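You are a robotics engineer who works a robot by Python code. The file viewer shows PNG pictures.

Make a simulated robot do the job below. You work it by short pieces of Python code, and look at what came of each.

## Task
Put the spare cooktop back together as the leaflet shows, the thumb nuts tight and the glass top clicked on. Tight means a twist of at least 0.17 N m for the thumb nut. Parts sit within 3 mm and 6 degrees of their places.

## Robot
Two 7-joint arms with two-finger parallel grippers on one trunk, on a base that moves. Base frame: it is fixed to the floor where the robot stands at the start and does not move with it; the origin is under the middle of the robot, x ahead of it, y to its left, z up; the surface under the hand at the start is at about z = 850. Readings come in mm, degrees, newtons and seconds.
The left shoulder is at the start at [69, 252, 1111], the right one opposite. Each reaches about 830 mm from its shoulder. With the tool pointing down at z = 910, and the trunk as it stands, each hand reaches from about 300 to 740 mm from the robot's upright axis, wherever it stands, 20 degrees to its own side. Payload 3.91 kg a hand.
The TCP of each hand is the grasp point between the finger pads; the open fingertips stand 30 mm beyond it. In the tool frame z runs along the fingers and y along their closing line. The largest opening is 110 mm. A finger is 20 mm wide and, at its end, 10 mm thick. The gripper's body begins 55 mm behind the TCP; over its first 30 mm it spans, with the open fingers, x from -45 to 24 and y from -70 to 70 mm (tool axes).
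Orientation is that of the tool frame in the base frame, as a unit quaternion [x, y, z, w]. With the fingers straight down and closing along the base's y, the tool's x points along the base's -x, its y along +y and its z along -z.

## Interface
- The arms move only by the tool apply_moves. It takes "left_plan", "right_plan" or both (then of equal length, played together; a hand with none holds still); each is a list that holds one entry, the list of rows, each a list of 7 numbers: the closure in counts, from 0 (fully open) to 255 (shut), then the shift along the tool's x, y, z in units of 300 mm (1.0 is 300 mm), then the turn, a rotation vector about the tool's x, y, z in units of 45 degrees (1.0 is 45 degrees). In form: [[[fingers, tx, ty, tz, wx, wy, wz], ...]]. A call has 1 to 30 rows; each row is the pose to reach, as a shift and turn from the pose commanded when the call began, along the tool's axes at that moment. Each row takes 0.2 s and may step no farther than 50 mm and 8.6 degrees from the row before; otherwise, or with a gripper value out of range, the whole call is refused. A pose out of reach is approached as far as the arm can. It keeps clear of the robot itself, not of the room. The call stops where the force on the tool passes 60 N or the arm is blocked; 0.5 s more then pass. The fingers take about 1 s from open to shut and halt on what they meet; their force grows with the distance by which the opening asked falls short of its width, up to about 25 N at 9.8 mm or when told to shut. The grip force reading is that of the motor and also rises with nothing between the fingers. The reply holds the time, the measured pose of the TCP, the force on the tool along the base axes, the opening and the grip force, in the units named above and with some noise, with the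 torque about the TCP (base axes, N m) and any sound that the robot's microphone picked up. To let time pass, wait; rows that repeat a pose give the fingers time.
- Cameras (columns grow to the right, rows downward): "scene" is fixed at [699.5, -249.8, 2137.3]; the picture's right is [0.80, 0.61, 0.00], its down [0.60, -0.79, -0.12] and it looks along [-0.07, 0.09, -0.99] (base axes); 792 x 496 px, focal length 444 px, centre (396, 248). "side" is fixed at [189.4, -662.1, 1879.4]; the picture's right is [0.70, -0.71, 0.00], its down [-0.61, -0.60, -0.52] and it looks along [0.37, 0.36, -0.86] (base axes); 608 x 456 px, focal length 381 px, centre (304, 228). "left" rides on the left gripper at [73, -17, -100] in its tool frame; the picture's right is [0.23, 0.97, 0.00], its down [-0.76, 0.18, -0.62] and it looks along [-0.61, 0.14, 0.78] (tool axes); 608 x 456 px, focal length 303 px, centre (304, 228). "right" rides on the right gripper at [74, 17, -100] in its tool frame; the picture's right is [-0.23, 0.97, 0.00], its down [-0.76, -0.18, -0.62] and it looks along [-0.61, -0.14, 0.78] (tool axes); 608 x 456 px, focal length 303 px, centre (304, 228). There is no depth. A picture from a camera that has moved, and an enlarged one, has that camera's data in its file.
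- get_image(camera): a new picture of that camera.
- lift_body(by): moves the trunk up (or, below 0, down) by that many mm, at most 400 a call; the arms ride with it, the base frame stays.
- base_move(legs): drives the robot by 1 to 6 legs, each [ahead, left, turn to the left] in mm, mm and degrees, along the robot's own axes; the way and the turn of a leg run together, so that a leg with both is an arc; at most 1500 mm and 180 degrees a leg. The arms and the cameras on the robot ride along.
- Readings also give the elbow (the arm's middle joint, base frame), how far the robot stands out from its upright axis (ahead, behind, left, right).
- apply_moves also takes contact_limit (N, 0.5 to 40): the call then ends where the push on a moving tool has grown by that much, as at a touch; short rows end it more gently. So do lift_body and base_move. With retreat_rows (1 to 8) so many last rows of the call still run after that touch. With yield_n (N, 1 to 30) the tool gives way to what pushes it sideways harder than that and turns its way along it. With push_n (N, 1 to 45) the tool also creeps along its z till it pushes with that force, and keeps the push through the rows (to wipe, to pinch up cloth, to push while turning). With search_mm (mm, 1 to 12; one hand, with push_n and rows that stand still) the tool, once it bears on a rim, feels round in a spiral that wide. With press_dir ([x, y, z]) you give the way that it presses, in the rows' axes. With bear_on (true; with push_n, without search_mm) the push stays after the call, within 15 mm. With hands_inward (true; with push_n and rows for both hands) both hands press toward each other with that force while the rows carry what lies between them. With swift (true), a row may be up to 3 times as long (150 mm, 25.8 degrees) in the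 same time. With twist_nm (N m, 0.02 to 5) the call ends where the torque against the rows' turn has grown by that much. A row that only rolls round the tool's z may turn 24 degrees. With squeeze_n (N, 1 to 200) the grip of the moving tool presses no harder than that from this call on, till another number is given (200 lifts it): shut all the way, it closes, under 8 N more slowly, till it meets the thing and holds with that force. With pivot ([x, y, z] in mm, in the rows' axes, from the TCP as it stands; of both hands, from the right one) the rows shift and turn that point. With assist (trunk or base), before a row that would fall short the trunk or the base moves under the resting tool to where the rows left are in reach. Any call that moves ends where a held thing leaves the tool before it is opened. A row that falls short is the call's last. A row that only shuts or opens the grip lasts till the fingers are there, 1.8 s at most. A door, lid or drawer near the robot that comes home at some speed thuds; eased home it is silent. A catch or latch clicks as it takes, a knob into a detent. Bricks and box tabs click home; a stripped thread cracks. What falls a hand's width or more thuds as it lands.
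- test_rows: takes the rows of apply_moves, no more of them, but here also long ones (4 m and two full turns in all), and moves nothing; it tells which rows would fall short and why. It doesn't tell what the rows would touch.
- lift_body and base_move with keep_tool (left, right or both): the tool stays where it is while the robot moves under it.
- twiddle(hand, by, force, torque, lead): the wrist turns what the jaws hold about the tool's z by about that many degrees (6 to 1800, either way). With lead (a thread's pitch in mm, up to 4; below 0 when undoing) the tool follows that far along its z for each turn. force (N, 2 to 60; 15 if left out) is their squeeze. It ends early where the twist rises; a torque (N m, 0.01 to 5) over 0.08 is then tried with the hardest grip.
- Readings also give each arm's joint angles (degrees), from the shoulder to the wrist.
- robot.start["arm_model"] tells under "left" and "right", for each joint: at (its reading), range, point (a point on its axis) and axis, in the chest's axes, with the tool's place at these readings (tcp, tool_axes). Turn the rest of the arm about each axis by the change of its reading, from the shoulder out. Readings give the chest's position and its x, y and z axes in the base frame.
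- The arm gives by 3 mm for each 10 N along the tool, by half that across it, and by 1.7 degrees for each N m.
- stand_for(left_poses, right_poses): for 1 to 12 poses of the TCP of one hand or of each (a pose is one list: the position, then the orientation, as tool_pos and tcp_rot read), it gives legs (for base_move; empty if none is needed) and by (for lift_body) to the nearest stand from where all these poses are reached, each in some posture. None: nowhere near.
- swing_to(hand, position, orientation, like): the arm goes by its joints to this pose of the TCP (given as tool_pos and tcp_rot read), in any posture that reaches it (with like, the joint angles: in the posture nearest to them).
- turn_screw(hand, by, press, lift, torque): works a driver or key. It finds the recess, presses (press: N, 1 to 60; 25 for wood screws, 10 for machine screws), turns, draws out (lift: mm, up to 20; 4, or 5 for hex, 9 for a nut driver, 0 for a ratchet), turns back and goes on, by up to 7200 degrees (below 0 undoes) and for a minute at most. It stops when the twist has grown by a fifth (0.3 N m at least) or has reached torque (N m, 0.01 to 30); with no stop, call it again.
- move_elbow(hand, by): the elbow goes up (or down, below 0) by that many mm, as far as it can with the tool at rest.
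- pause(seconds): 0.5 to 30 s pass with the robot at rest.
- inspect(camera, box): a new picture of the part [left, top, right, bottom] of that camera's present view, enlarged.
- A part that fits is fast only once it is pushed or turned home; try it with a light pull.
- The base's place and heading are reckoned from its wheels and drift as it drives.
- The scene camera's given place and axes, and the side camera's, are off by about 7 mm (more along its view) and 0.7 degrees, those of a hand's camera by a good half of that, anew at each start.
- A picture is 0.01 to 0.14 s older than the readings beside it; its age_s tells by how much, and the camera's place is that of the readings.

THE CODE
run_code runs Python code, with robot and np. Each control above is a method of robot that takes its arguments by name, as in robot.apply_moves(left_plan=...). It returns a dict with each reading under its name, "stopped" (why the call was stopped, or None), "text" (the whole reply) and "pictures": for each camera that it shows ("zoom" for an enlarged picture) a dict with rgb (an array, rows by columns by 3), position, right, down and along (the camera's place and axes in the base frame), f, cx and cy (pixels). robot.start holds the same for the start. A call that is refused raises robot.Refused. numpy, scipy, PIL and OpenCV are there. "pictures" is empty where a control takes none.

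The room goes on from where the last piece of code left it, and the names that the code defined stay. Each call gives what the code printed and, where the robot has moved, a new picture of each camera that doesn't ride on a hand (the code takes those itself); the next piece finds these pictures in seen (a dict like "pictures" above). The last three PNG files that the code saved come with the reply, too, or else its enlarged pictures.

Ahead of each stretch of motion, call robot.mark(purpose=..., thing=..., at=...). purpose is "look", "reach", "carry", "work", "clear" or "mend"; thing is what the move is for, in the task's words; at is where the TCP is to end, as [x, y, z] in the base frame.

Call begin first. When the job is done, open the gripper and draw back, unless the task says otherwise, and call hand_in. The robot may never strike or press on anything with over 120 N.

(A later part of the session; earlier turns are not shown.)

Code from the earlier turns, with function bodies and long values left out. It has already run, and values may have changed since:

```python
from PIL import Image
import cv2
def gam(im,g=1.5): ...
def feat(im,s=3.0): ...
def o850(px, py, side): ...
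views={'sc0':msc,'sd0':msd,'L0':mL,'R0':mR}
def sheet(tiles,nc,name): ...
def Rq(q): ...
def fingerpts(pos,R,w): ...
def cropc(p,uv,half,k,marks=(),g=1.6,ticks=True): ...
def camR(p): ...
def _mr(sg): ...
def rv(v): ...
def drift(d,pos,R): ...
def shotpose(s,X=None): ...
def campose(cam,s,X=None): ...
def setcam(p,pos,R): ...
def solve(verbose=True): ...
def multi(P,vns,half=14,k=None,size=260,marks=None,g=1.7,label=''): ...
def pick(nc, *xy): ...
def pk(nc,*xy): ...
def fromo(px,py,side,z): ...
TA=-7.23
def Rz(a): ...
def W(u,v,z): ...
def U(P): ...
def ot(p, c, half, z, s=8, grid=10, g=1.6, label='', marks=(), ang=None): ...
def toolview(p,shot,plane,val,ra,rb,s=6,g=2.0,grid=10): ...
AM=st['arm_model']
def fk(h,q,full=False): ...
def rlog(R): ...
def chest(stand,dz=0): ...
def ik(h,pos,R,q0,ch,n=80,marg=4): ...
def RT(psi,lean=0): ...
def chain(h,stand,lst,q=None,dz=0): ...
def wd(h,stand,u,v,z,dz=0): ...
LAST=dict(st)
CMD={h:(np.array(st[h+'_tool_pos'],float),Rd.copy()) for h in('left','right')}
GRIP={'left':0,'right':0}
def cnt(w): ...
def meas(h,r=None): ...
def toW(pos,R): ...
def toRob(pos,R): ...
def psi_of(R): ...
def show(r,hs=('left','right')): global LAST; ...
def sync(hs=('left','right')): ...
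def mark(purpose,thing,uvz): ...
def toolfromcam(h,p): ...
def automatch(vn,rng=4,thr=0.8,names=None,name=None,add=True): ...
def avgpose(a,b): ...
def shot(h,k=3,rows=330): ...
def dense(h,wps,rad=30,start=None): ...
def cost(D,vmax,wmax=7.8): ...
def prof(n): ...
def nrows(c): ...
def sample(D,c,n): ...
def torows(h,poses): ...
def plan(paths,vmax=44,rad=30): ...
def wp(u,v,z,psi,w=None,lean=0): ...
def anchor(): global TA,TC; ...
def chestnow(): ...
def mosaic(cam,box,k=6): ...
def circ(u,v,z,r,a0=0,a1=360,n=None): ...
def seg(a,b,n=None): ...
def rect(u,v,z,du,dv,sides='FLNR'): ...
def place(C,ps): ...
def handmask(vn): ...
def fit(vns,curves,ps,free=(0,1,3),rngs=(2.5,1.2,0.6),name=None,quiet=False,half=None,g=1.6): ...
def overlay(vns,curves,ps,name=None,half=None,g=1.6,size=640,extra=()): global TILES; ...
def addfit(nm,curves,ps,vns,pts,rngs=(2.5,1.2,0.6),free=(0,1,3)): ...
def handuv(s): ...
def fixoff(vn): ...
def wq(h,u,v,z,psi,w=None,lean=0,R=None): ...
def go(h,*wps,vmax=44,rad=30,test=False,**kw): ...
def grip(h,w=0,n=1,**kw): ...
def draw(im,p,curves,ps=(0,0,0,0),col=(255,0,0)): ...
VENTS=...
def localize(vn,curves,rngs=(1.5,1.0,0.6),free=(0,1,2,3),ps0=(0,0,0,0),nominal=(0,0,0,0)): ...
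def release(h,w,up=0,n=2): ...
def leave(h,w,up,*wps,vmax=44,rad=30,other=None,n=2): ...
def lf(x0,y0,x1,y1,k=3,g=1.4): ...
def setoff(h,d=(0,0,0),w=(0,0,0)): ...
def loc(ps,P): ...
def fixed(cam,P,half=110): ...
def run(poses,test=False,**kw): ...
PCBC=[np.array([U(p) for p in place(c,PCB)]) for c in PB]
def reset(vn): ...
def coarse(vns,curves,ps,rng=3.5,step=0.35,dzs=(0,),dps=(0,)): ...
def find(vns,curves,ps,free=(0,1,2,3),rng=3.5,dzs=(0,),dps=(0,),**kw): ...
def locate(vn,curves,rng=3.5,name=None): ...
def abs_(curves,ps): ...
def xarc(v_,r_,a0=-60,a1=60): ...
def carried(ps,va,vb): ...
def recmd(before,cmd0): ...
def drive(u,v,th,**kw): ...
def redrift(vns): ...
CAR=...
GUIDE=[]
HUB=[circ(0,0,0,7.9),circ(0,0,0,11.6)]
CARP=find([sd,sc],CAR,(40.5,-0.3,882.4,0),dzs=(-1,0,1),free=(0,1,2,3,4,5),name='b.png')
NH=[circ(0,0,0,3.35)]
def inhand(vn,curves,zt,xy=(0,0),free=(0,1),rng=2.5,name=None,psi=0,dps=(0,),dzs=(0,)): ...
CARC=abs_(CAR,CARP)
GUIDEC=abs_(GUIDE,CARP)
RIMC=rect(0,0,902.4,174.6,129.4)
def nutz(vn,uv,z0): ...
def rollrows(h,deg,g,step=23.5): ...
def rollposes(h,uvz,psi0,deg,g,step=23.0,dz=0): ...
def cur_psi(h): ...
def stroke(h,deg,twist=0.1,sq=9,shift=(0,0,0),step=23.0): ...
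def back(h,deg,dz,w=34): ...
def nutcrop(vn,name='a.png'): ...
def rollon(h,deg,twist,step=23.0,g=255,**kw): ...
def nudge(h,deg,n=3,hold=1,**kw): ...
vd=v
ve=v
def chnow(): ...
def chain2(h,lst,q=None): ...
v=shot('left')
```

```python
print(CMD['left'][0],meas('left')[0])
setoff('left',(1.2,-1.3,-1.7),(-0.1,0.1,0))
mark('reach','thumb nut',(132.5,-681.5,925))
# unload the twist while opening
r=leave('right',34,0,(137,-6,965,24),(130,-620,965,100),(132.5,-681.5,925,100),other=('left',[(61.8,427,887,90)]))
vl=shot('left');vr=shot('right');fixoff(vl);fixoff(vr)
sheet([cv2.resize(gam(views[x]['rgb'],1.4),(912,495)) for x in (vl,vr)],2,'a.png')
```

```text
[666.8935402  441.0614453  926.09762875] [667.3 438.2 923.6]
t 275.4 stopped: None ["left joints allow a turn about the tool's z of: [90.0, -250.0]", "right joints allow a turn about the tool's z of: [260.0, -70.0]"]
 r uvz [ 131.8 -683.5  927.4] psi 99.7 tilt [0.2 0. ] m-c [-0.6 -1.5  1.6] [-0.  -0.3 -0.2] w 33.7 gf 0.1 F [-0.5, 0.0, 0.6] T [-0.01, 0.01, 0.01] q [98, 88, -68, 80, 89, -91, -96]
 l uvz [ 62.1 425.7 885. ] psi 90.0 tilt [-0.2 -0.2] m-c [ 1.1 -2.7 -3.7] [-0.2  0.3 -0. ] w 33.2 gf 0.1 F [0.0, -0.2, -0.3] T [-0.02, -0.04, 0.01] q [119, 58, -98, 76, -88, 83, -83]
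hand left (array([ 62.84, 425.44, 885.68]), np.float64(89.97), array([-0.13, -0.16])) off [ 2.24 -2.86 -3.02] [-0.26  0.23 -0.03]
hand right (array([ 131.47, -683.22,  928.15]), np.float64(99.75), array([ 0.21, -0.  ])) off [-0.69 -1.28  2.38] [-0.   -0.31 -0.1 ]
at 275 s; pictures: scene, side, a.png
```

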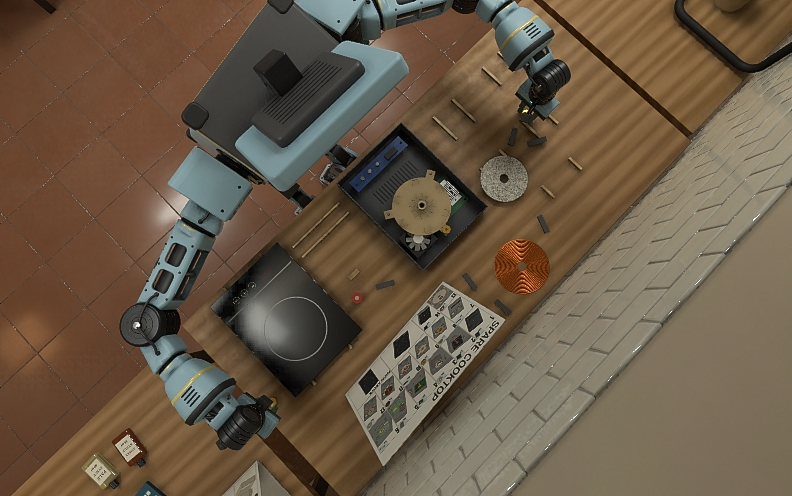

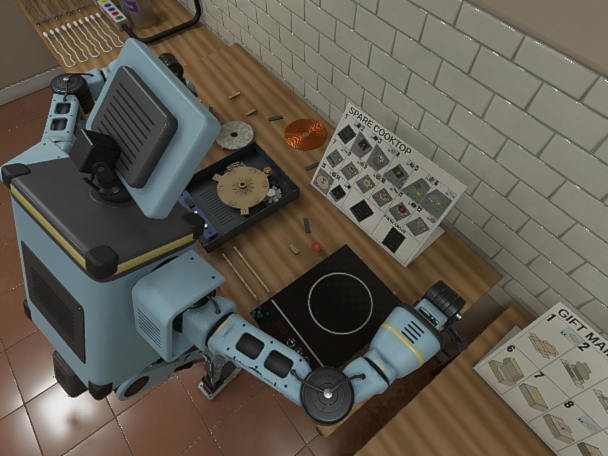

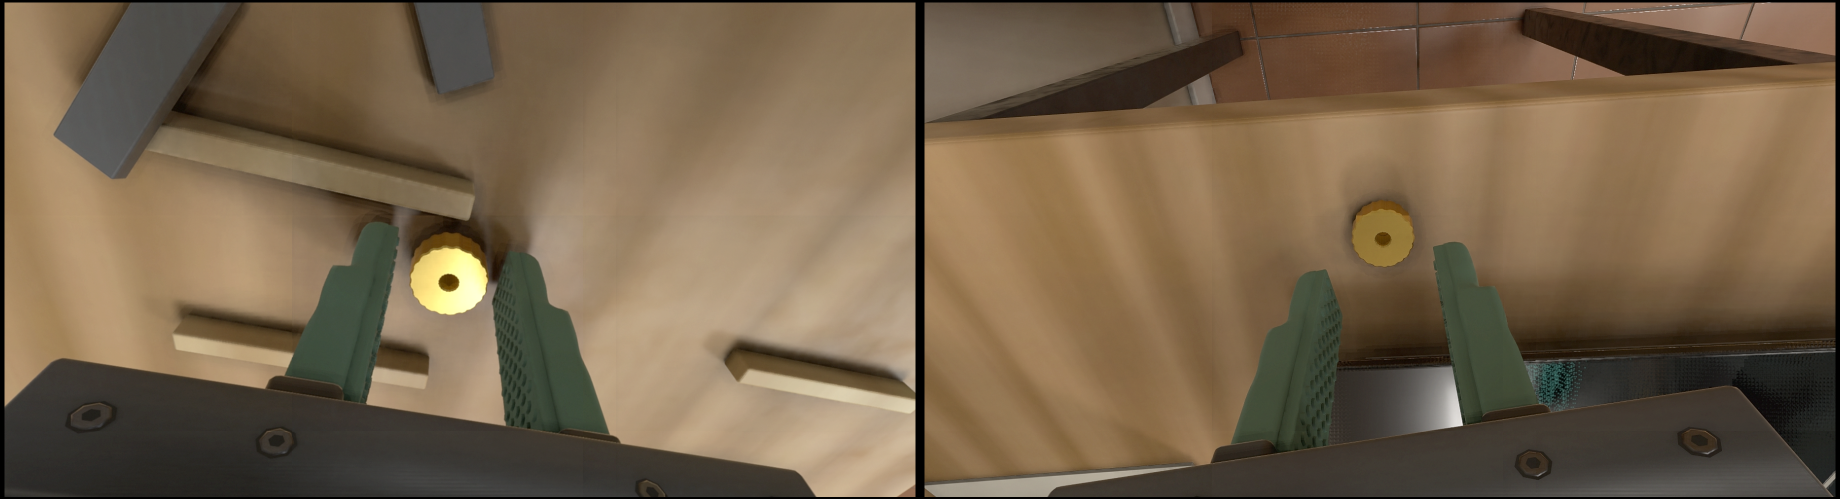

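```python
NH2=[circ(0,0,0,3.2),circ(0,0,0,11.7)]
pL=find(vl,NH2,(61.8,427,862.3,0),free=(0,1),rng=4);TL=overlay([vl],NH2,pL,size=400)
pR=find(vr,NH2,(132.5,-688,862.3,0),free=(0,1),rng=9);TR=overlay([vr],NH2,pR,size=400)
sheet(TL+TR,2,'a.png');print(handuv(vl),handuv(vr))
```

```text
fit ['L69'] [ 62.1  427.37 862.3    0.     0.     0.  ] n 56 med 0.10 in 96%
fit ['R70'] [ 132.56 -681.9   862.3     0.      0.      0.  ] n 52 med 0.12 in 88%
(array([ 62.84, 425.44, 885.68]), np.float64(89.97), array([-0.13, -0.16])) (array([ 131.47, -683.22,  928.15]), np.float64(99.75), array([ 0.21, -0.  ]))
at 275 s; pictures: a.png
```

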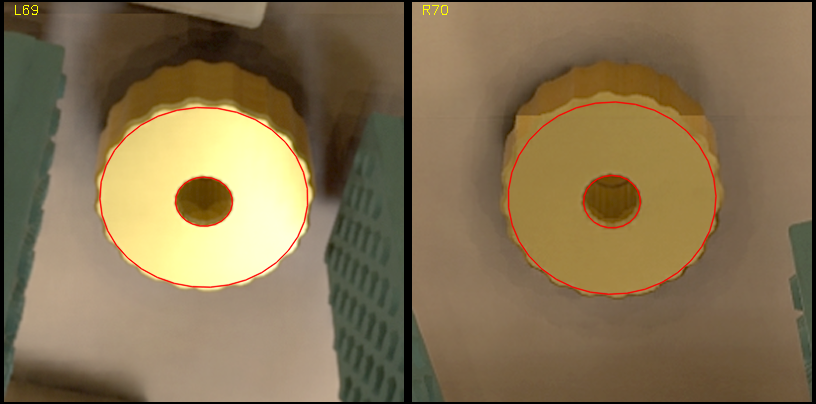

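```python
def go2(L,R,vmax=44,rad=30,**kw):
    return run(plan({'left':[wq('left',*w) for w in L],'right':[wq('right',*w) for w in R]},vmax,rad),**kw)
mark('reach','thumb nut',(62.1,427.3,883.5))
r=go2([(62.1,427.3,883.7,90)],[(132.6,-682.1,884.0,100)],vmax=25)
vl=shot('left');vr=shot('right');fixoff(vl);fixoff(vr)
pL=find(vl,NH2,pL,free=(0,1),rng=3);TL=overlay([vl],NH2,pL,size=400)
pR=find(vr,NH2,pR,free=(0,1),rng=3);TR=overlay([vr],NH2,pR,size=400)
sheet(TL+TR,2,'a.png')
```

```text
t 276.6 stopped: None ["left joints allow a turn about the tool's z of: [80.0, -250.0]", "right joints allow a turn about the tool's z of: [260.0, -70.0]"]
 l uvz [ 60.6 427.6 884. ] psi 90.0 tilt [-0.2 -0.2] m-c [ 0.4 -2.6 -2.7] [-0.4  0.4 -0.1] w 33.2 gf 0.1 F [0.0, -0.2, 0.7] T [-0.03, 0.01, -0.02] q [119, 58, -98, 76, -88, 83, -83]
 r uvz [ 135.2 -682.6  882.9] psi 100.2 tilt [ 0.2 -0.1] m-c [ 1.7 -2.   1.3] [-0.2 -0.5  0.1] w 33.7 gf 0.1 F [0.0, 0.4, 0.7] T [0.01, -0.02, 0.0] q [93, 86, -70, 79, 89, -84, -96]
hand left (array([ 61.16, 427.33, 883.64]), np.float64(89.97), array([-0.14, -0.19])) off [ 1.3  -2.82 -3.09] [-0.45  0.36 -0.06]
hand right (array([ 134.77, -681.58,  882.92]), np.float64(100.19), array([ 0.25, -0.1 ])) off [ 1.48 -0.76  1.29] [-0.1  -0.56  0.09]
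fit ['L71'] [ 61.74 426.6  862.3    0.     0.     0.  ] n 58 med 0.08 in 100%
fit ['R72'] [ 133.35 -683.25  862.3     0.      0.      0.  ] n 55 med 0.08 in 100%
at 277 s; pictures: scene, side, a.png
```

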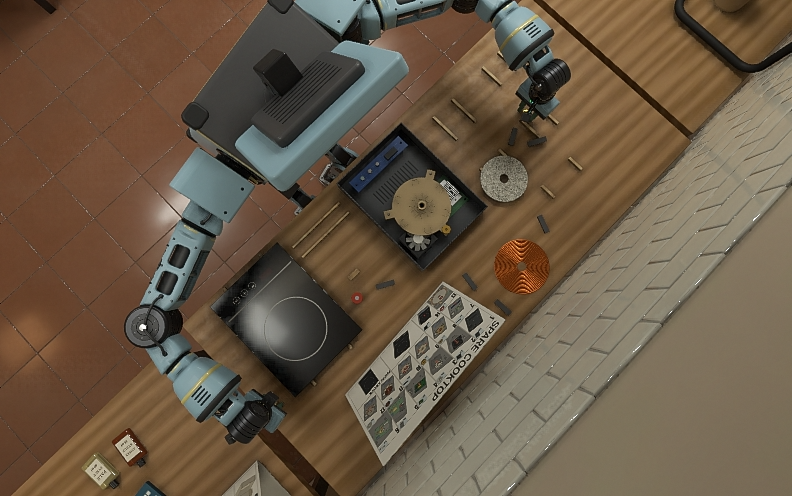

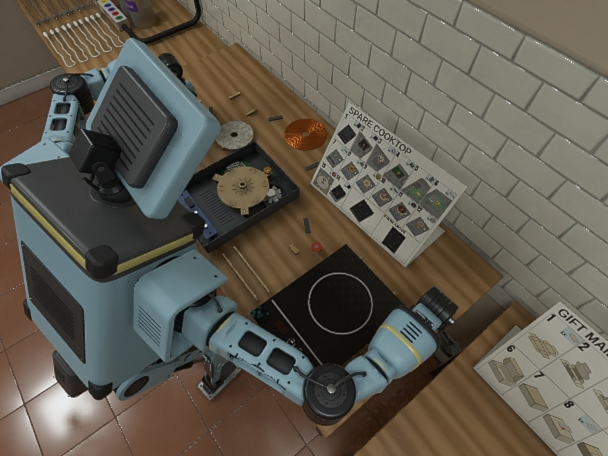

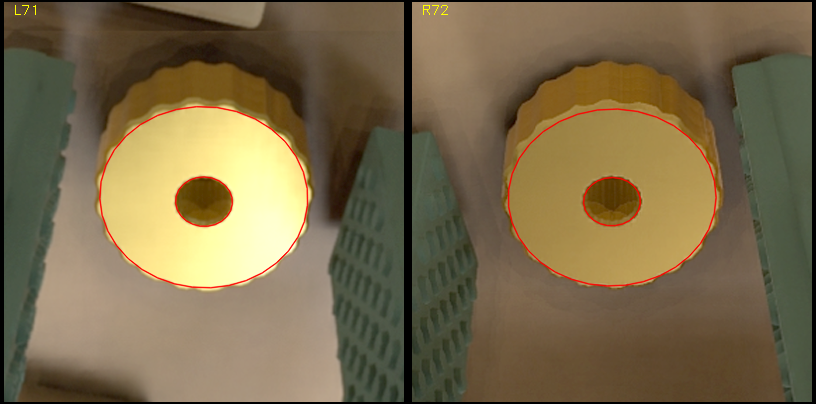

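```python
a=wq('left',61.7,426.8,883.6,90);b=wq('right',133.4,-683.0,883.2,100)
r=run({'left':[(a[0],a[1],GRIP['left']),(a[0],a[1],255)],'right':[(b[0],b[1],GRIP['right']),(b[0],b[1],255)]},squeeze_n=200)
vl=shot('left');vr=shot('right');fixoff(vl);fixoff(vr)
pL=find(vl,NH2,pL,free=(0,1),rng=3);TL=overlay([vl],NH2,pL,size=400)
pR=find(vr,NH2,pR,free=(0,1),rng=3);TR=overlay([vr],NH2,pR,size=400)
for v,ps in((vl,pL),(vr,pR)):
    p,R=shotpose(v.lower());print(((W(*ps[:3])-p)@R).round(2))
sheet(TL+TR,2,'a.png')
```

```text
t 277.3 stopped: None ["left joints allow a turn about the tool's z of: [90.0, -250.0]", "right joints allow a turn about the tool's z of: [260.0, -70.0]"]
 l uvz [ 61.8 428.6 884.8] psi 90.1 tilt [0.3 0.2] m-c [ 1.3 -1.2 -1.9] [-0.3  0.1  0.1] w 23.8 gf 24.8 F [0.2, -0.5, -0.4] T [0.01, -0.01, 0.01] q [119, 58, -98, 77, -88, 82, -83]
 r uvz [ 134.8 -682.3  882.8] psi 100.3 tilt [-0.6 -0. ] m-c [ 2.9 -0.4  0.9] [-0.1  0.   0.4] w 23.8 gf 25.0 F [-0.4, -0.6, -0.1] T [0.0, -0.01, 0.02] q [93, 86, -70, 78, 89, -85, -96]
hand left (array([ 61.87, 428.22, 883.84]), np.float64(90.04), array([0.28, 0.15])) off [ 1.47 -1.4  -2.85] [-0.3   0.08 -0.02]
hand right (array([ 133.51, -682.34,  882.87]), np.float64(100.24), array([-0.52, -0.06])) off [ 1.58 -0.11  0.96] [-0.16 -0.04  0.34]
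fit ['L73'] [ 61.97 427.97 862.3    0.     0.     0.  ] n 46 med 0.09 in 98%
fit ['R74'] [ 133.47 -682.03  862.3     0.      0.      0.  ] n 46 med 0.09 in 98%
[ 0.3   0.01 21.54]
[-0.3  -0.21 20.57]
at 277 s; pictures: scene, side, a.png
```

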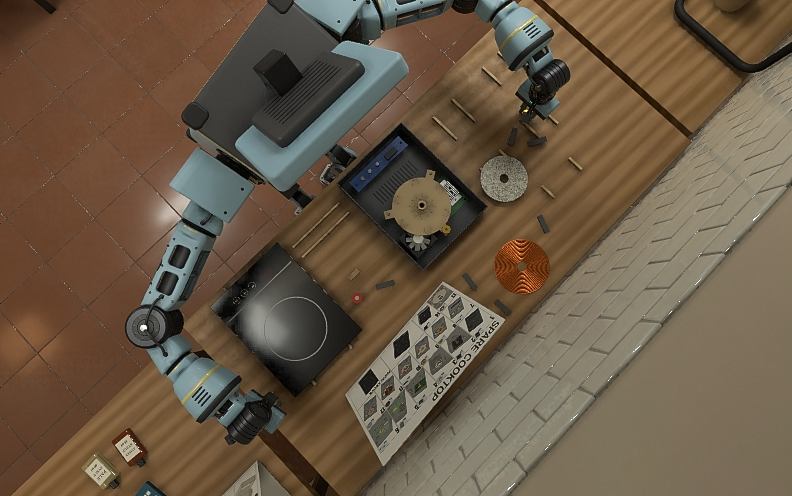

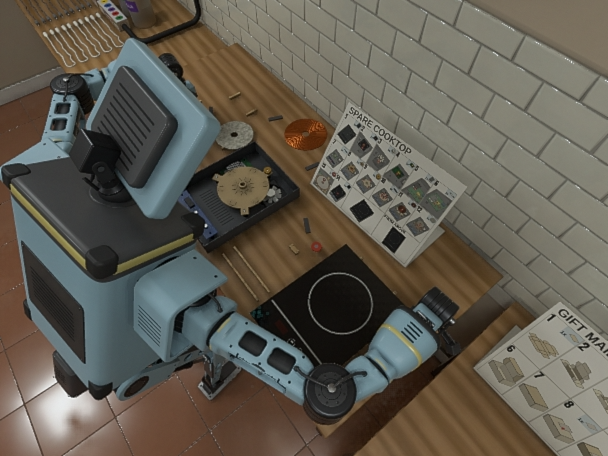

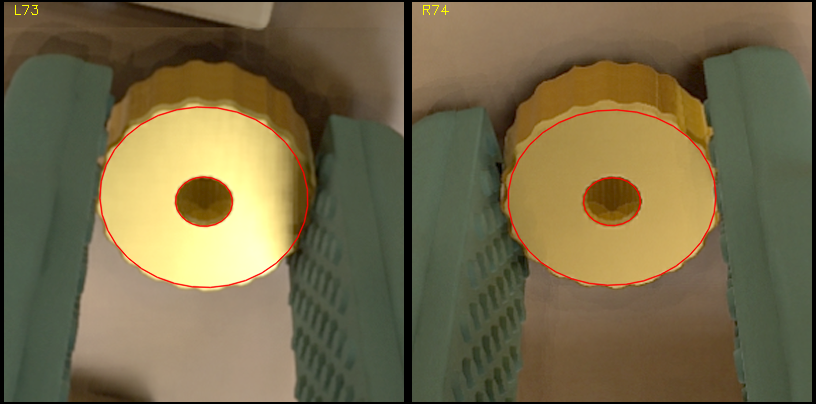

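```python
mark('carry','thumb nut',(-8.3,84.5,935))
setoff('left',(1.2,-1.4,-2.3),(-0.2,0.1,0));setoff('right',(0.5,0,0))
r=go2([(61.8,427,950,95),(0,130,965,172),(-8.3,84.5,950,180),(-8.3,84.5,935,180)],[(133,-680,950,102),(90,-480,965,145),(30,-240,965,185)])
vl=shot('left');print(handuv(vl))
Image.fromarray(gam(views[vl]['rgb'],1.4)).save('a.png')
print(CARP,len(CARC),len(GUIDEC),len(CAR),len(GUIDE),len(HUB),sF,sL,sR)
```

```text
t 280.8 stopped: None ["left joints allow a turn about the tool's z of: [240.0, -100.0]", "right joints allow a turn about the tool's z of: [260.0, -70.0]"]
 l uvz [ -7.1  85.5 937. ] psi 179.8 tilt [-0.2  0.2] m-c [ 2.3 -0.7 -0.3] [ 0.1  0.3 -0.2] w 23.8 gf 24.9 F [0.9, -0.4, -0.3] T [-0.02, -0.02, -0.01] q [127, 36, -98, 117, -85, 84, 69]
 r uvz [  29.5 -242.2  966.3] psi -174.8 tilt [ 0.3 -0.2] m-c [-0.2 -2.2  1.3] [-0.2 -0.2  0.2] w 23.8 gf 24.7 F [0.8, 0.6, -0.1] T [0.01, -0.03, -0.03] q [109, 49, -71, 127, 91, -103, -96]
(array([ -7.45,  84.64, 936.55]), np.float64(179.76), array([-0.18,  0.23]))
Traceback (most recent call last):
  File "code92", line 6, in <module>
    print(CARP,len(CARC),len(GUIDEC),len(CAR),len(GUIDE),len(HUB),sF,sL,sR)
                                                                  ^^
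NameError: name 'sF' is not defined
at 281 s; pictures: scene, side, a.png
```

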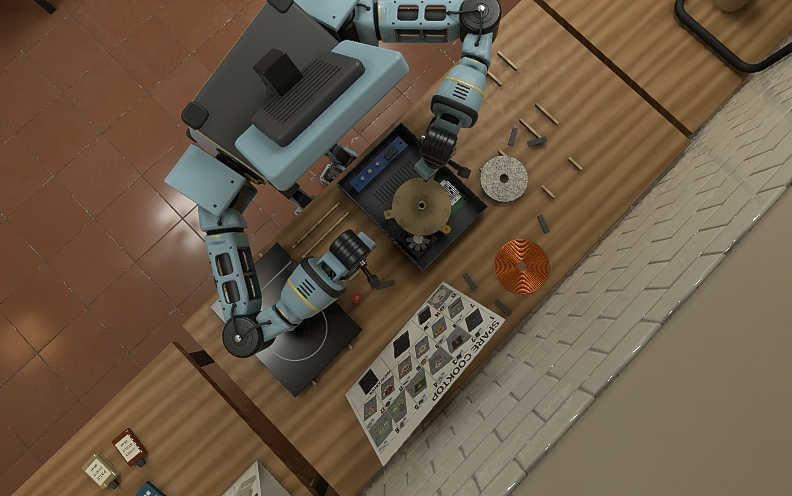

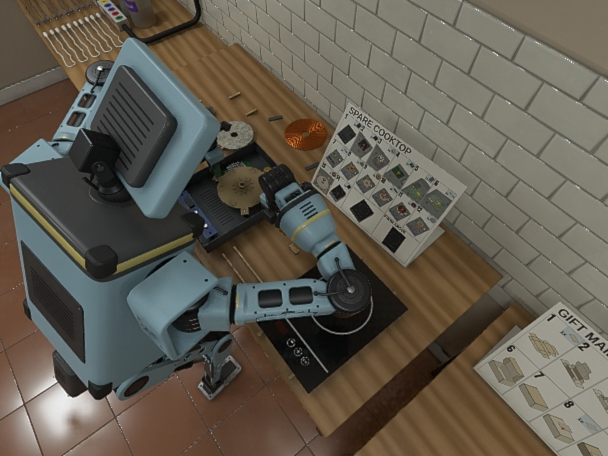

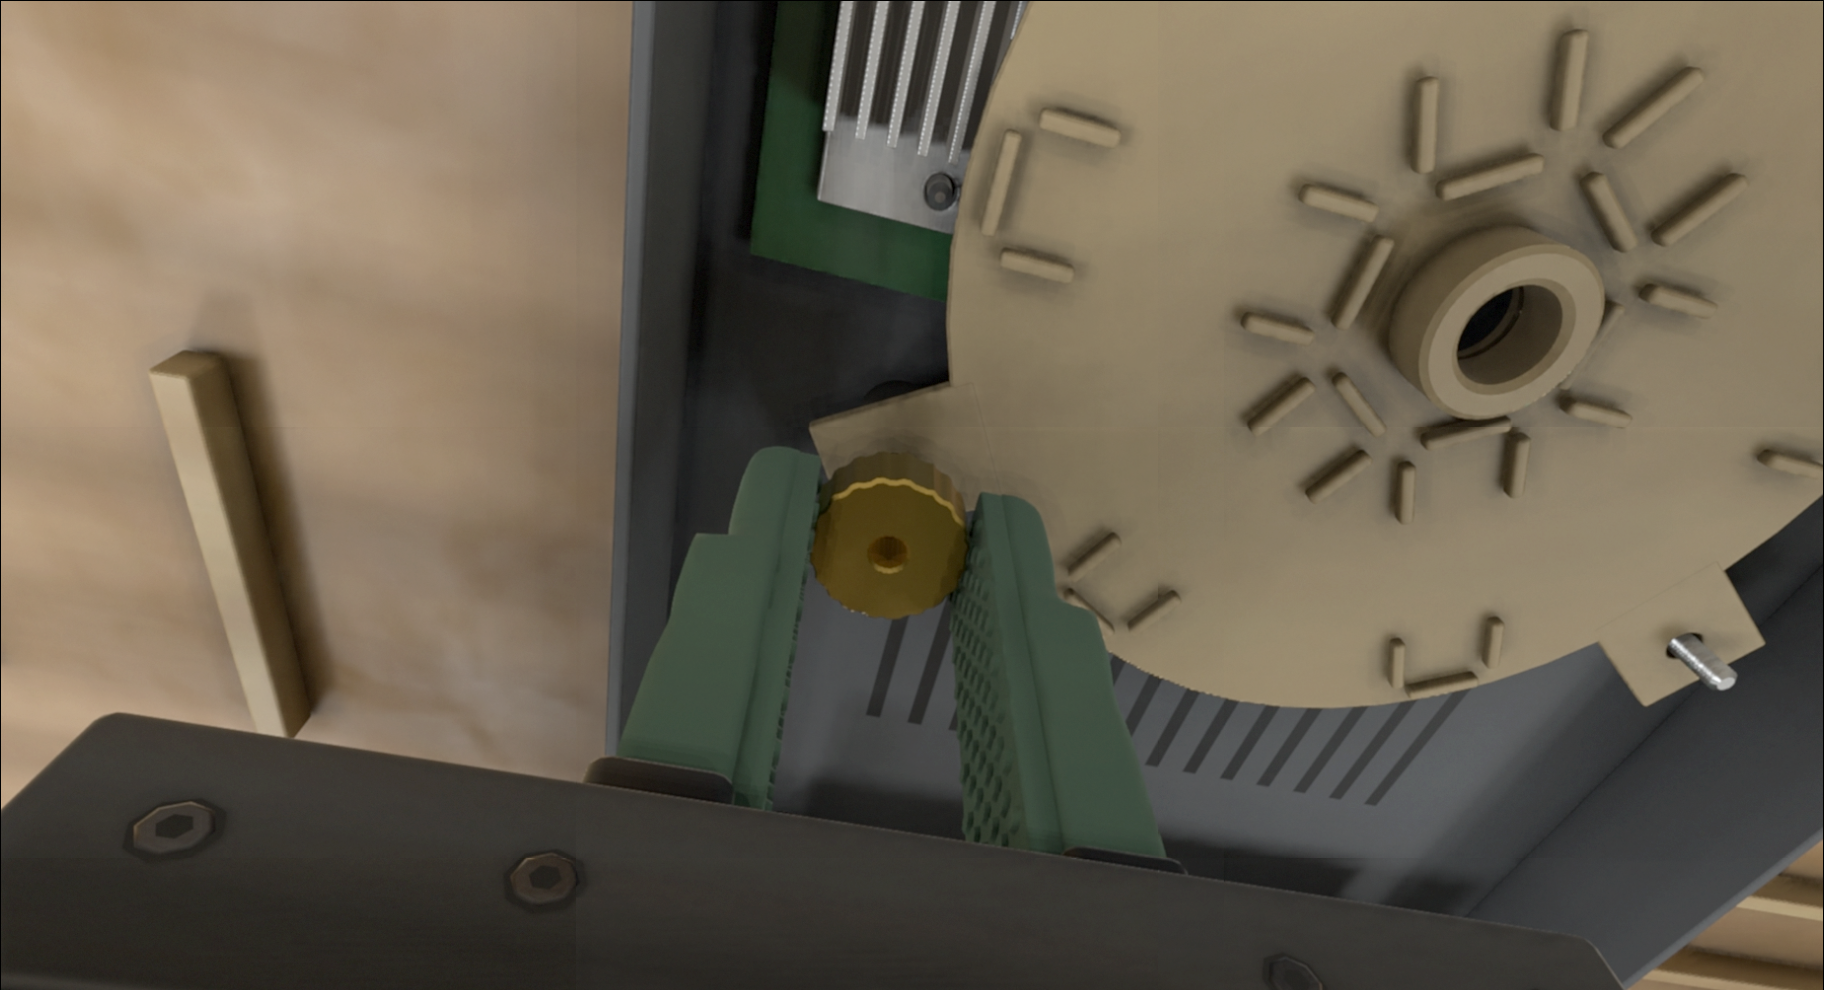

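```python
print(CARP)
reset(vl)
f1=find(vl,CARC+GUIDEC,(0,0,0,0),rng=3,dzs=(-1.2,0,1.2),dps=(-.3,0,.3))
f2=find(vl,VENTS,(0,0,0,0),free=(0,1),rng=3)
im=gam(views[vl]['rgb'],1.4).copy();draw(im,views[vl],CARC+GUIDEC,f1);draw(im,views[vl],VENTS,f2,(0,255,0));draw(im,views[vl],PCBC,f1,(0,255,255));draw(im,views[vl],RIMC,f1,(0,255,255))
draw(im,views[vl],[circ(-9.2,-85,895.5,1.5),circ(-9.2,-85,882.1,2.4),circ(-9.05,84.7,882.1,2.4)],f1,(255,0,255))
Image.fromarray(im).save('a.png')
```

```text
[ 40.64134602   0.1234407  882.12368251  -0.12838372   0.07400628  -0.13474182]
fit ['L75'] [-0.85 -0.99  1.36 -0.55  0.    0.  ] n 359 med 0.13 in 91%
fit ['L75'] [-1.88 -0.8   0.    0.    0.    0.  ] n 333 med 0.14 in 89%
at 281 s; pictures: a.png
```

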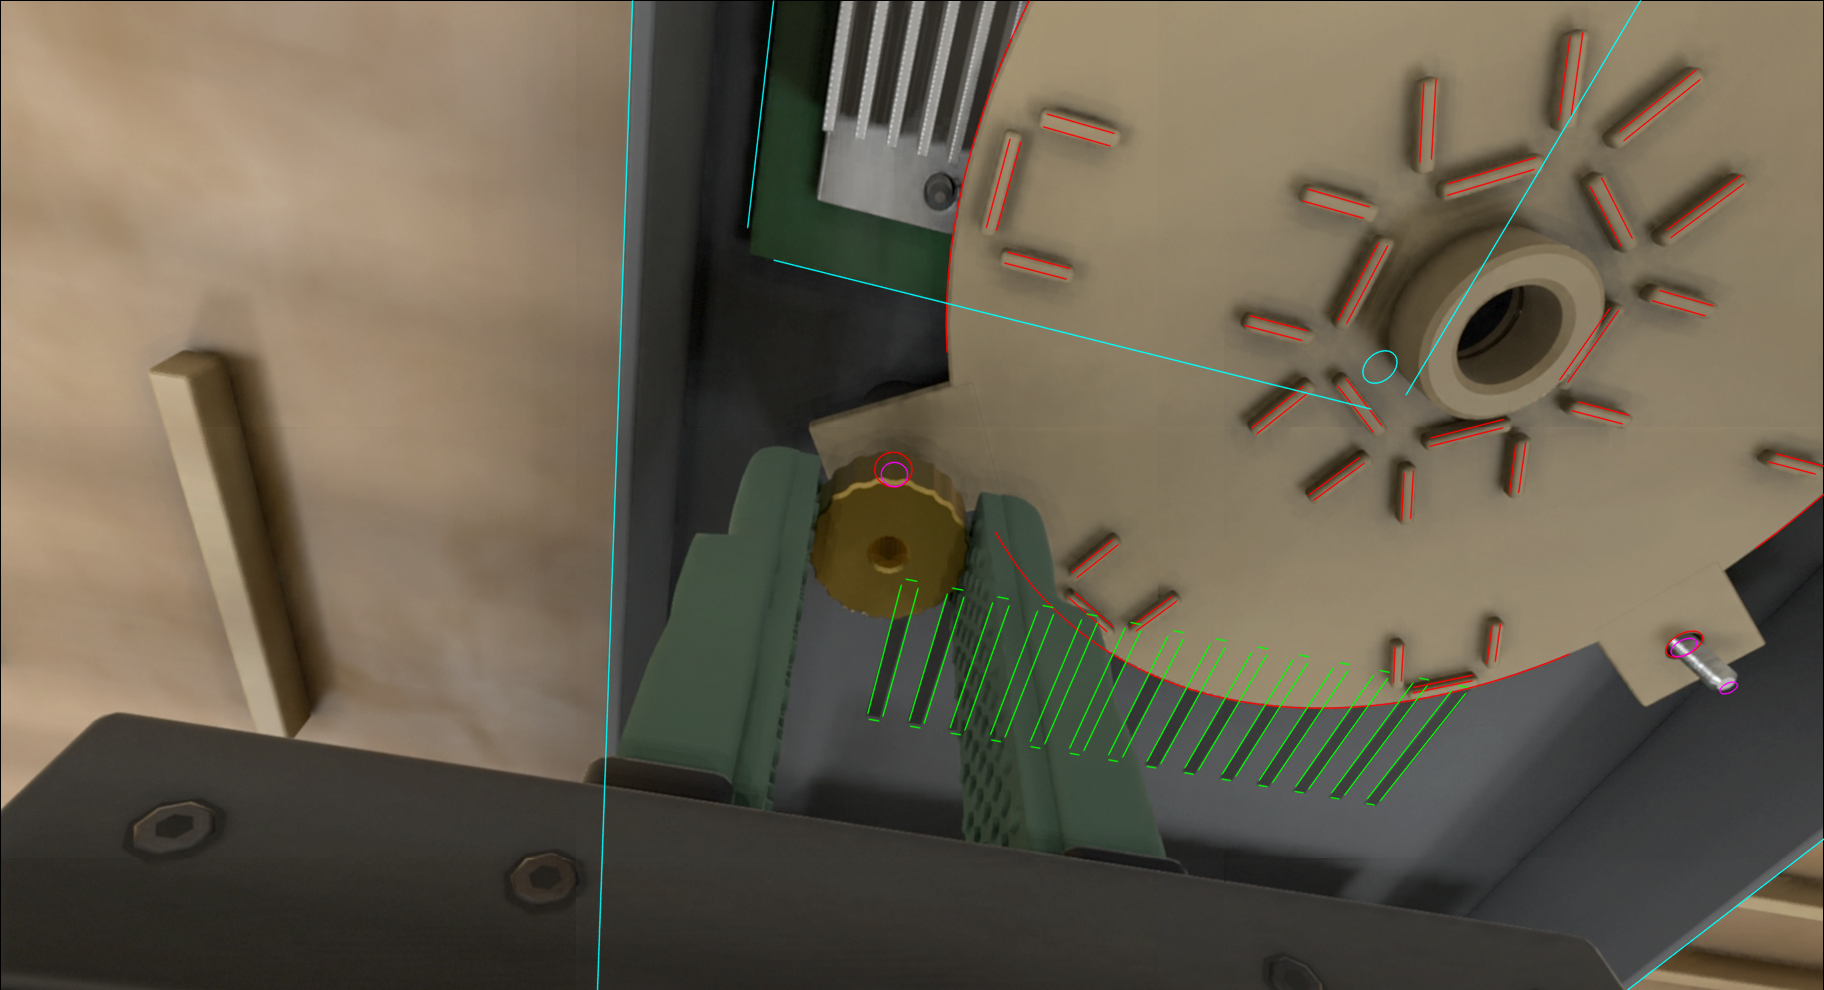

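```python
TRAYC=VENTS+RIMC
f2=fit(vl,TRAYC+PCBC[:],f1,free=(0,1,2,3),rngs=(1.2,0.7,0.5))
f3=fit(vl,TRAYC,f1,free=(0,1,3),rngs=(1.2,0.7,0.5))
for f in (f1,f2,f3): print(U(place(np.array([[-9.05,84.7,895.5]]),f)[0]).round(2))
ps,t=inhand(vl,NH2,21.5,(0.3,0))
print(handuv(vl))
im=gam(views[vl]['rgb'],1.4).copy();draw(im,views[vl],TRAYC,f3,(0,255,0));draw(im,views[vl],[circ(-9.2,-85,895.5,1.5),circ(-9.2,-85,882.1,2.4)],f3,(255,0,255))
Image.fromarray(cv2.resize(im[540:860,1340:1824],None,fx=2.5,fy=2.5,interpolation=cv2.INTER_CUBIC)).save('a.png')
```

```text
fit ['L75'] [-0.72 -0.85  0.91 -0.52  0.    0.  ] n 512 med 0.13 in 95%
fit ['L75'] [-0.18 -0.89  1.36 -0.72  0.    0.  ] n 431 med 0.10 in 92%
[ -9.08  83.79 896.86]
[ -9.    83.93 896.41]
[ -8.17  83.92 896.86]
fit ['L75'] [ -7.21  84.76 915.05   0.     0.     0.  ] n 48 med 0.07 in 98%
in tool [ 0.31 -0.04 21.5 ]
(array([ -7.45,  84.64, 936.55]), np.float64(179.76), array([-0.18,  0.23]))
at 281 s; pictures: a.png
```

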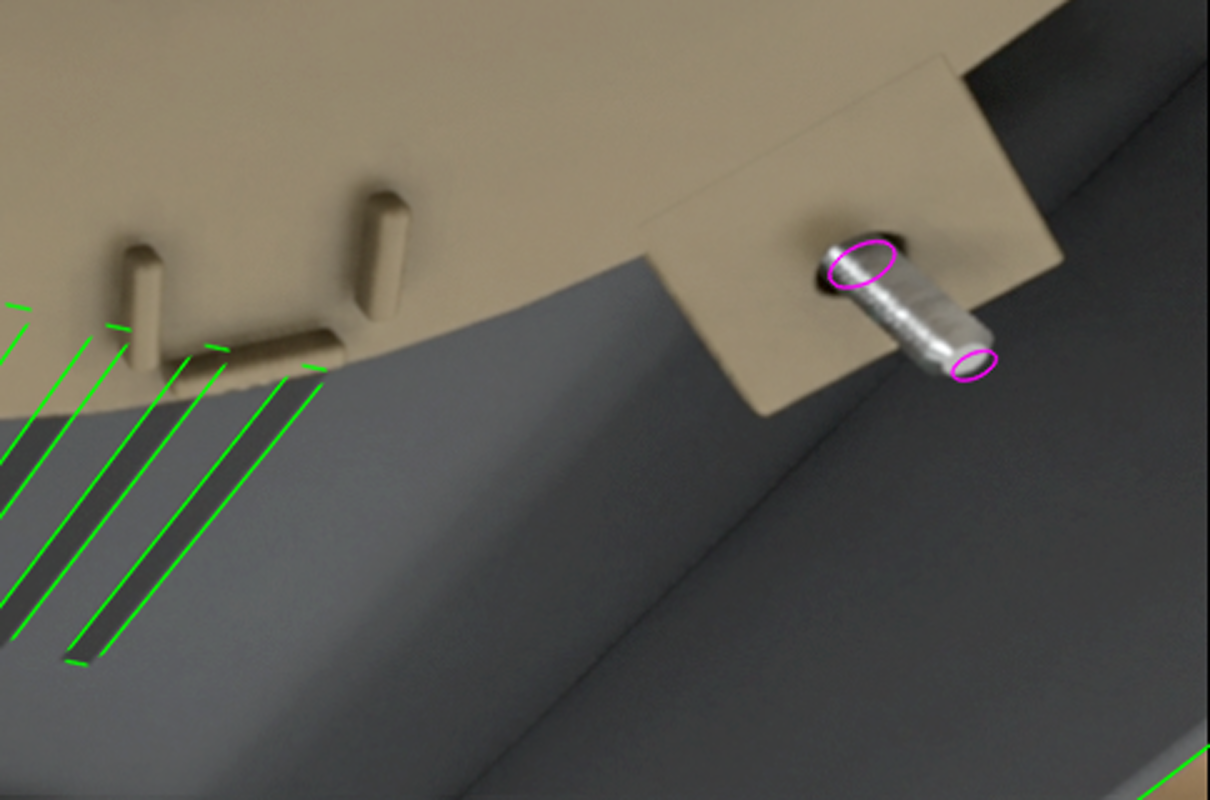

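```python
ALLC=CARC+GUIDEC+VENTS+RIMC
locate(vl,ALLC,3)
ps,t=inhand(vl,NH2,21.5,(0.3,0))
SL=np.array([-9.0,84.7]);SR=np.array([-9.2,-85.0])
def over(h,uv,z,psi,t):
    d=Rz(-TA)@RT(psi)@np.array([t[0],t[1],0]);return (uv[0]-d[0],uv[1]-d[1],z,psi)
go('left',over('left',SL,931.5,180,t))
vl=shot('left');locate(vl,ALLC,3,'a.png');ps,t=inhand(vl,NH2,21.5,(0.3,0))
Image.open('a.png').resize((912,495)).save('a.png')
```

```text
fit ['L75'] [-0.87 -0.9   1.21 -0.69  0.    0.  ] n 789 med 0.12 in 89%
hand left (array([ -7.6 ,  85.45, 935.34]), np.float64(-179.55), array([-0.19,  0.22])) off [ 1.9  -0.45 -1.96] [0.02 0.28 0.45]
fit ['L75'] [ -7.37  85.61 913.83   0.     0.     0.  ] n 49 med 0.09 in 98%
in tool [ 0.3  -0.06 21.5 ]
t 281.5 stopped: None ["left joints allow a turn about the tool's z of: [240.0, -100.0]"]
 l uvz [ -8.6  85.4 931.6] psi 179.9 tilt [ 0.2 -0.1] m-c [ 2.6 -0.  -1.9] [-0.1  0.1  0.3] w 23.8 gf 25.3 F [-1.1, 0.4, -0.1] T [-0.01, -0.01, 0.02] q [126, 36, -98, 118, -86, 84, 69]
fit ['L76'] [ 0.37  0.36 -0.41 -0.55  0.    0.  ] n 797 med 0.13 in 88%
hand left (array([ -9.31,  84.47, 932.06]), np.float64(-179.6), array([ 0.29, -0.13])) off [ 1.89 -0.61 -1.4 ] [-0.11 -0.01  0.85]
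fit ['L76'] [ -8.9   84.47 910.57   0.     0.     0.  ] n 48 med 0.07 in 100%
in tool [ 0.3  -0.05 21.5 ]
at 281 s; pictures: scene, side, a.png
```

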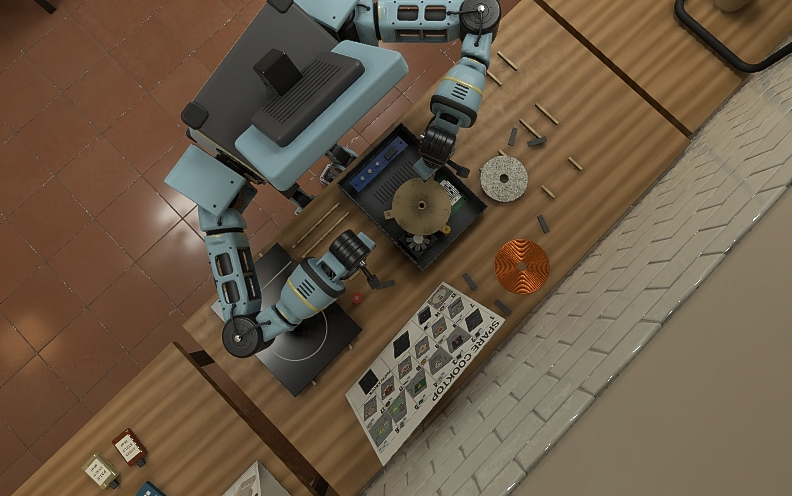

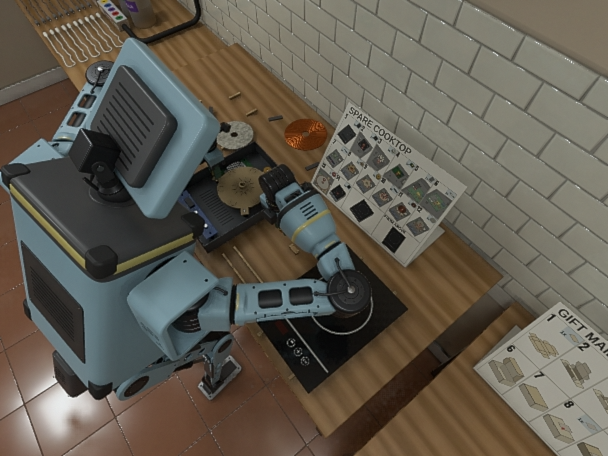

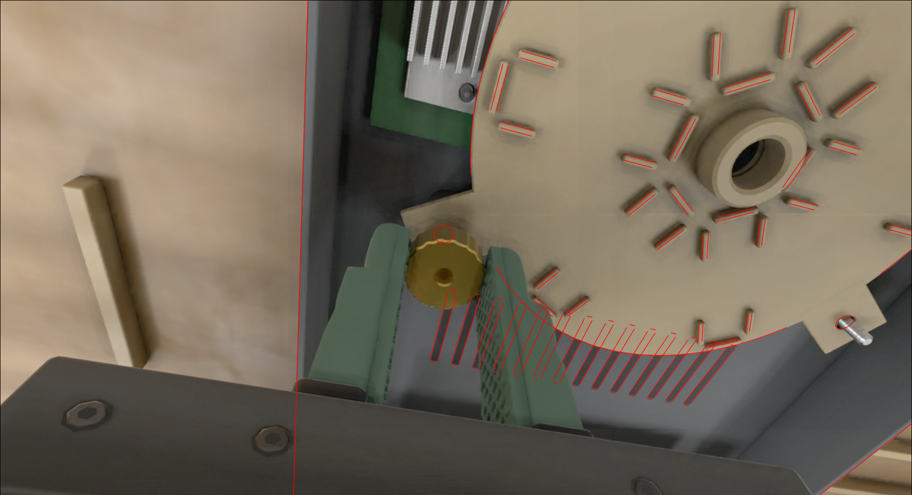

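```python
mark('carry','thumb nut',(-9,84.7,920))
r=go('left',over('left',SL,917.5,180.4,t),vmax=5,contact_limit=4)
vl=shot('left');locate(vl,ALLC,3,'a.png');ps,t2=inhand(vl,NH2,21.5,(0.3,0))
Image.open('a.png').resize((912,495)).save('a.png');print(r['text'][-400:])
```

```text
t 283.0 stopped: stopped in row 5 (left hand): the force on the tool changed by as much as was asked; the commanded pose now lies on the row's line, as far along as the tool got ["left joints allow a turn about the tool's z of: [240.0, -100.0]", "stopped in row 5 (left hand): the force on the tool changed by as much as was asked; the commanded pose now lies on the row's line, as far along as the tool got"]
 l uvz [ -8.5  83.2 921.5] psi 179.8 tilt [-0.1  0.2] m-c [ 2.4 -2.4  2.6] [0.1 0.1 0.2] w 23.8 gf 25.1 F [0.0, 0.6, 0.6] T [0.03, -0.05, 0.02] q [125, 36, -99, 117, -87, 83, 69]
fit ['L77'] [-0.24 -1.5   0.14 -0.59  0.    0.  ] n 741 med 0.13 in 89%
hand left (array([ -9.35,  84.38, 920.89]), np.float64(-179.69), array([-0.11,  0.2 ])) off [ 1.84 -0.85 -0.64] [0.12 0.15 0.76]
fit ['L77'] [ -9.13  84.52 899.39   0.     0.     0.  ] n 47 med 0.07 in 100%
in tool [ 0.26 -0.06 21.5 ]
 (down, up): [-382.0, 132.0]
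robot x, y, heading: [136.6, -49.2, 4.0]
stands out: [532.0, 297.0, 488.0, 555.0]
chest position: [183.2, -47.2, 1128.6]
chest axes: [[0.8771, 0.0667, -0.4756], [-0.0759, 0.9971, 0.0], [0.4742, 0.0361, 0.8797]]
stopped in row 5 (left hand): the force on the tool changed by as much as was asked; the commanded pose now lies on the row's line, as far along as the tool got
at 283 s; pictures: scene, side, a.png
```

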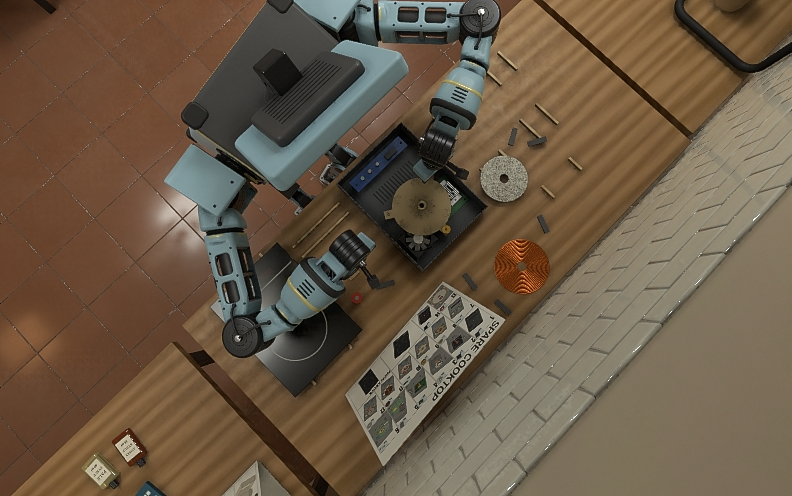

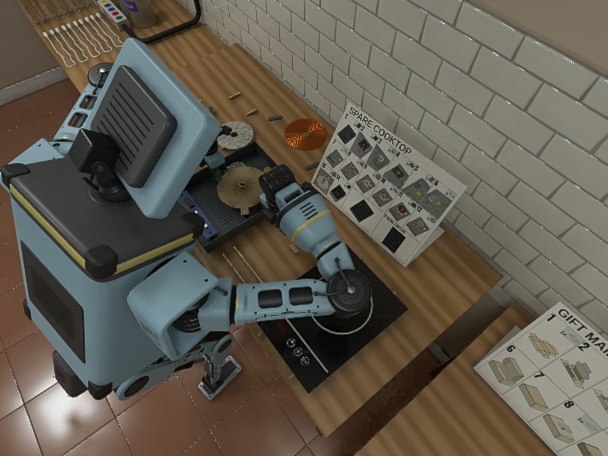

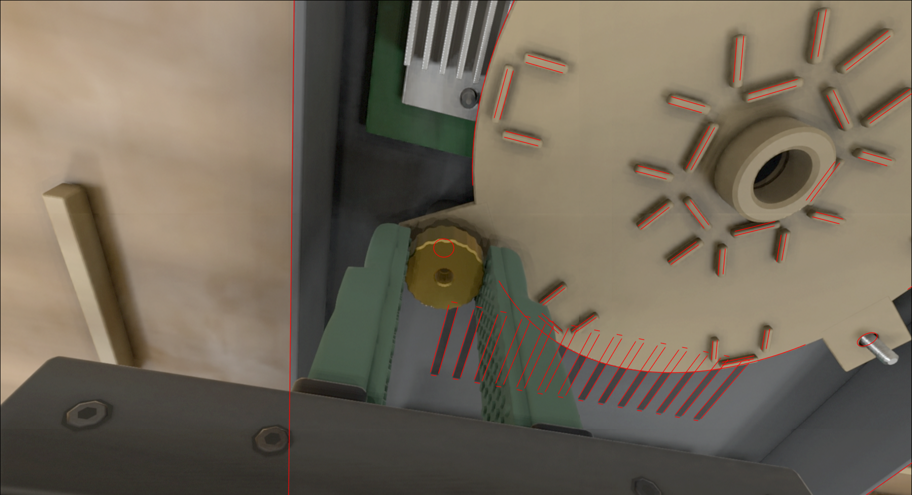

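```python
mark('work','thumb nut',(-9,84.7,917))
p,R=CMD['left'];r=run({'left':[(p+[0,0,-1.3],R,255)]})
r,a=rollon('left',220,0.13)
vl=shot('left');locate(vl,ALLC,3,'a.png');ps,t2=inhand(vl,NH2,21.5,(0.3,0))
Image.open('a.png').resize((912,495)).save('a.png')
```

```text
t 283.4 stopped: None ["left joints allow a turn about the tool's z of: [240.0, -100.0]"]
 l uvz [ -8.5  83.2 921.5] psi 179.8 tilt [-0.1  0.2] m-c [ 2.4 -2.4  1.3] [0.2 0.2 0.2] w 23.8 gf 25.1 F [-0.8, 1.2, 2.9] T [0.03, 0.0, 0.0] q [125, 36, -99, 117, -87, 83, 69]
t 286.2 stopped: None ["left joints allow a turn about the tool's z of: [20.0, -320.0]"]
 l uvz [ -7.4  83.8 920.2] psi -40.5 tilt [ 0.2 -0.1] m-c [ 3.6 -1.9 -0. ] [-0.2 -0.2 -0. ] w 23.7 gf 25.4 F [4.1, -1.8, 2.1] T [-0.14, -0.14, 0.03] q [122, 36, -96, 117, -89, 85, -151]
fit ['L78'] [-0.9  -1.48 -0.45 -0.98  0.    0.  ] n 873 med 0.10 in 98%
hand left (array([ -8.27,  84.11, 920.85]), np.float64(-39.48), array([ 0.15, -0.1 ])) off [ 2.92 -1.12  0.62] [-0.18 -0.11  0.98]
fit ['L78'] [ -8.33  84.27 899.35   0.     0.     0.  ] n 47 med 0.04 in 96%
in tool [ 0.21  0.07 21.5 ]
at 286 s; pictures: scene, side, a.png
```

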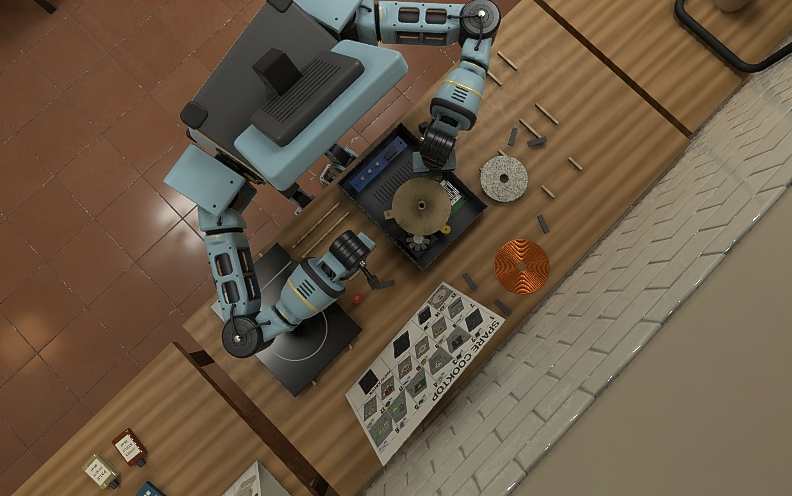

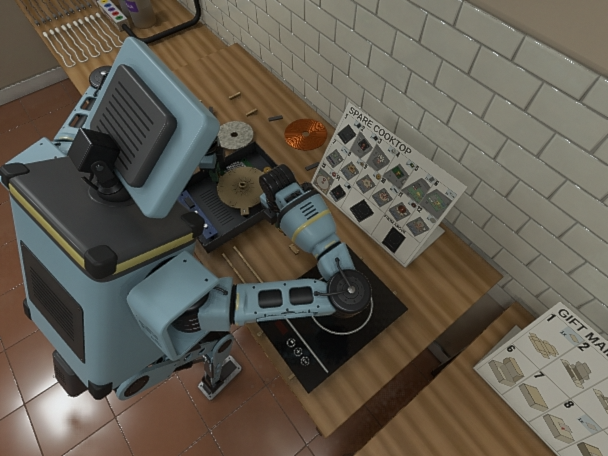

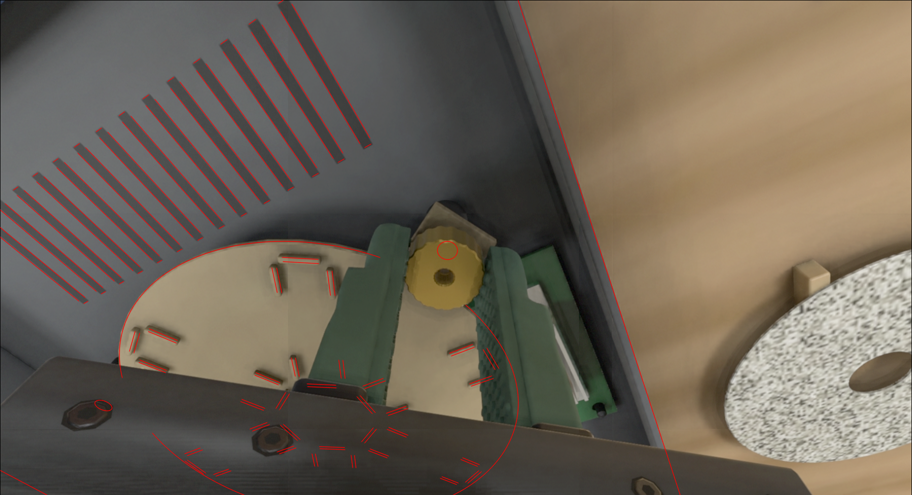

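```python
def wind(h,deg,d=(0,0,0),w=32,sq=14):
    """open, wind back (with the small shift d in the first row), shut"""
    p,R=CMD[h];p2=p+np.array(d,float);n=2
    while True:
        s=prof(n) if n>5 else np.arange(1,n+1.)
        if (np.diff(np.r_[0,s])/s[-1]*abs(deg)).max()<=23.5: break
        n+=1
    rows=[(p,R,cnt(w))]+([(p2,R@Rz(-6),cnt(w))] if np.any(d) else [])
    a0=6 if np.any(d) else 0
    rows+=[(p2,R@Rz(-a0-(deg-a0)*x/s[-1]),cnt(w)) for x in s]
    r=run({h:rows})
    return run({h:[(*CMD[h],255)]},squeeze_n=sq)
tot=220
r=wind('left',300,(0.3,-0.1,-2.8))
r,a=rollon('left',300,0.11);tot+=a
vl=shot('left');locate(vl,ALLC,3,'a.png');print(nutz(vl,SL,898.5),tot)
nutcrop(vl,'a.png')
```

```text
t 290.4 stopped: None ["left joints allow a turn about the tool's z of: [320.0, -20.0]"]
 l uvz [ -9.5  84.  918.1] psi -100.5 tilt [-0.3  0. ] m-c [ 1.2 -1.4  0.7] [-0.   0.4 -0. ] w 31.4 gf 0.0 F [0.1, -0.1, -1.2] T [0.04, 0.02, 0.0] q [122, 36, -97, 117, -89, 85, 149]
t 291.2 stopped: None ["left joints allow a turn about the tool's z of: [320.0, -20.0]"]
 l uvz [ -9.1  83.7 917.7] psi -100.2 tilt [-0.1 -0.1] m-c [ 1.6 -1.7  0.3] [-0.1  0.1  0.2] w 23.9 gf 11.9 F [3.5, 0.0, 1.1] T [0.01, 0.01, -0.02] q [122, 36, -97, 117, -89, 85, 149]
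t 294.6 stopped: None ["left joints allow a turn about the tool's z of: [20.0, -320.0]"]
 l uvz [ -7.3  82.9 916.3] psi -40.3 tilt [-0.  -0.1] m-c [ 3.3 -2.7 -1.1] [-0.2  0.1  0.1] w 23.8 gf 13.8 F [3.6, -0.9, -0.1] T [0.02, 0.02, 0.01] q [122, 36, -96, 117, -90, 85, -151]
fit ['L79'] [-0.5  -1.94 -0.49 -0.91  0.    0.  ] n 882 med 0.10 in 99%
hand left (array([ -8.36,  84.18, 916.88]), np.float64(-39.44), array([ 0.02, -0.12])) off [ 2.52 -0.99 -0.55] [-0.21  0.03  1.01]
L79 nut top on the stud axis [ -9.02  84.66 899.37]
899.3662906109731 520
at 295 s; pictures: scene, side, a.png
```

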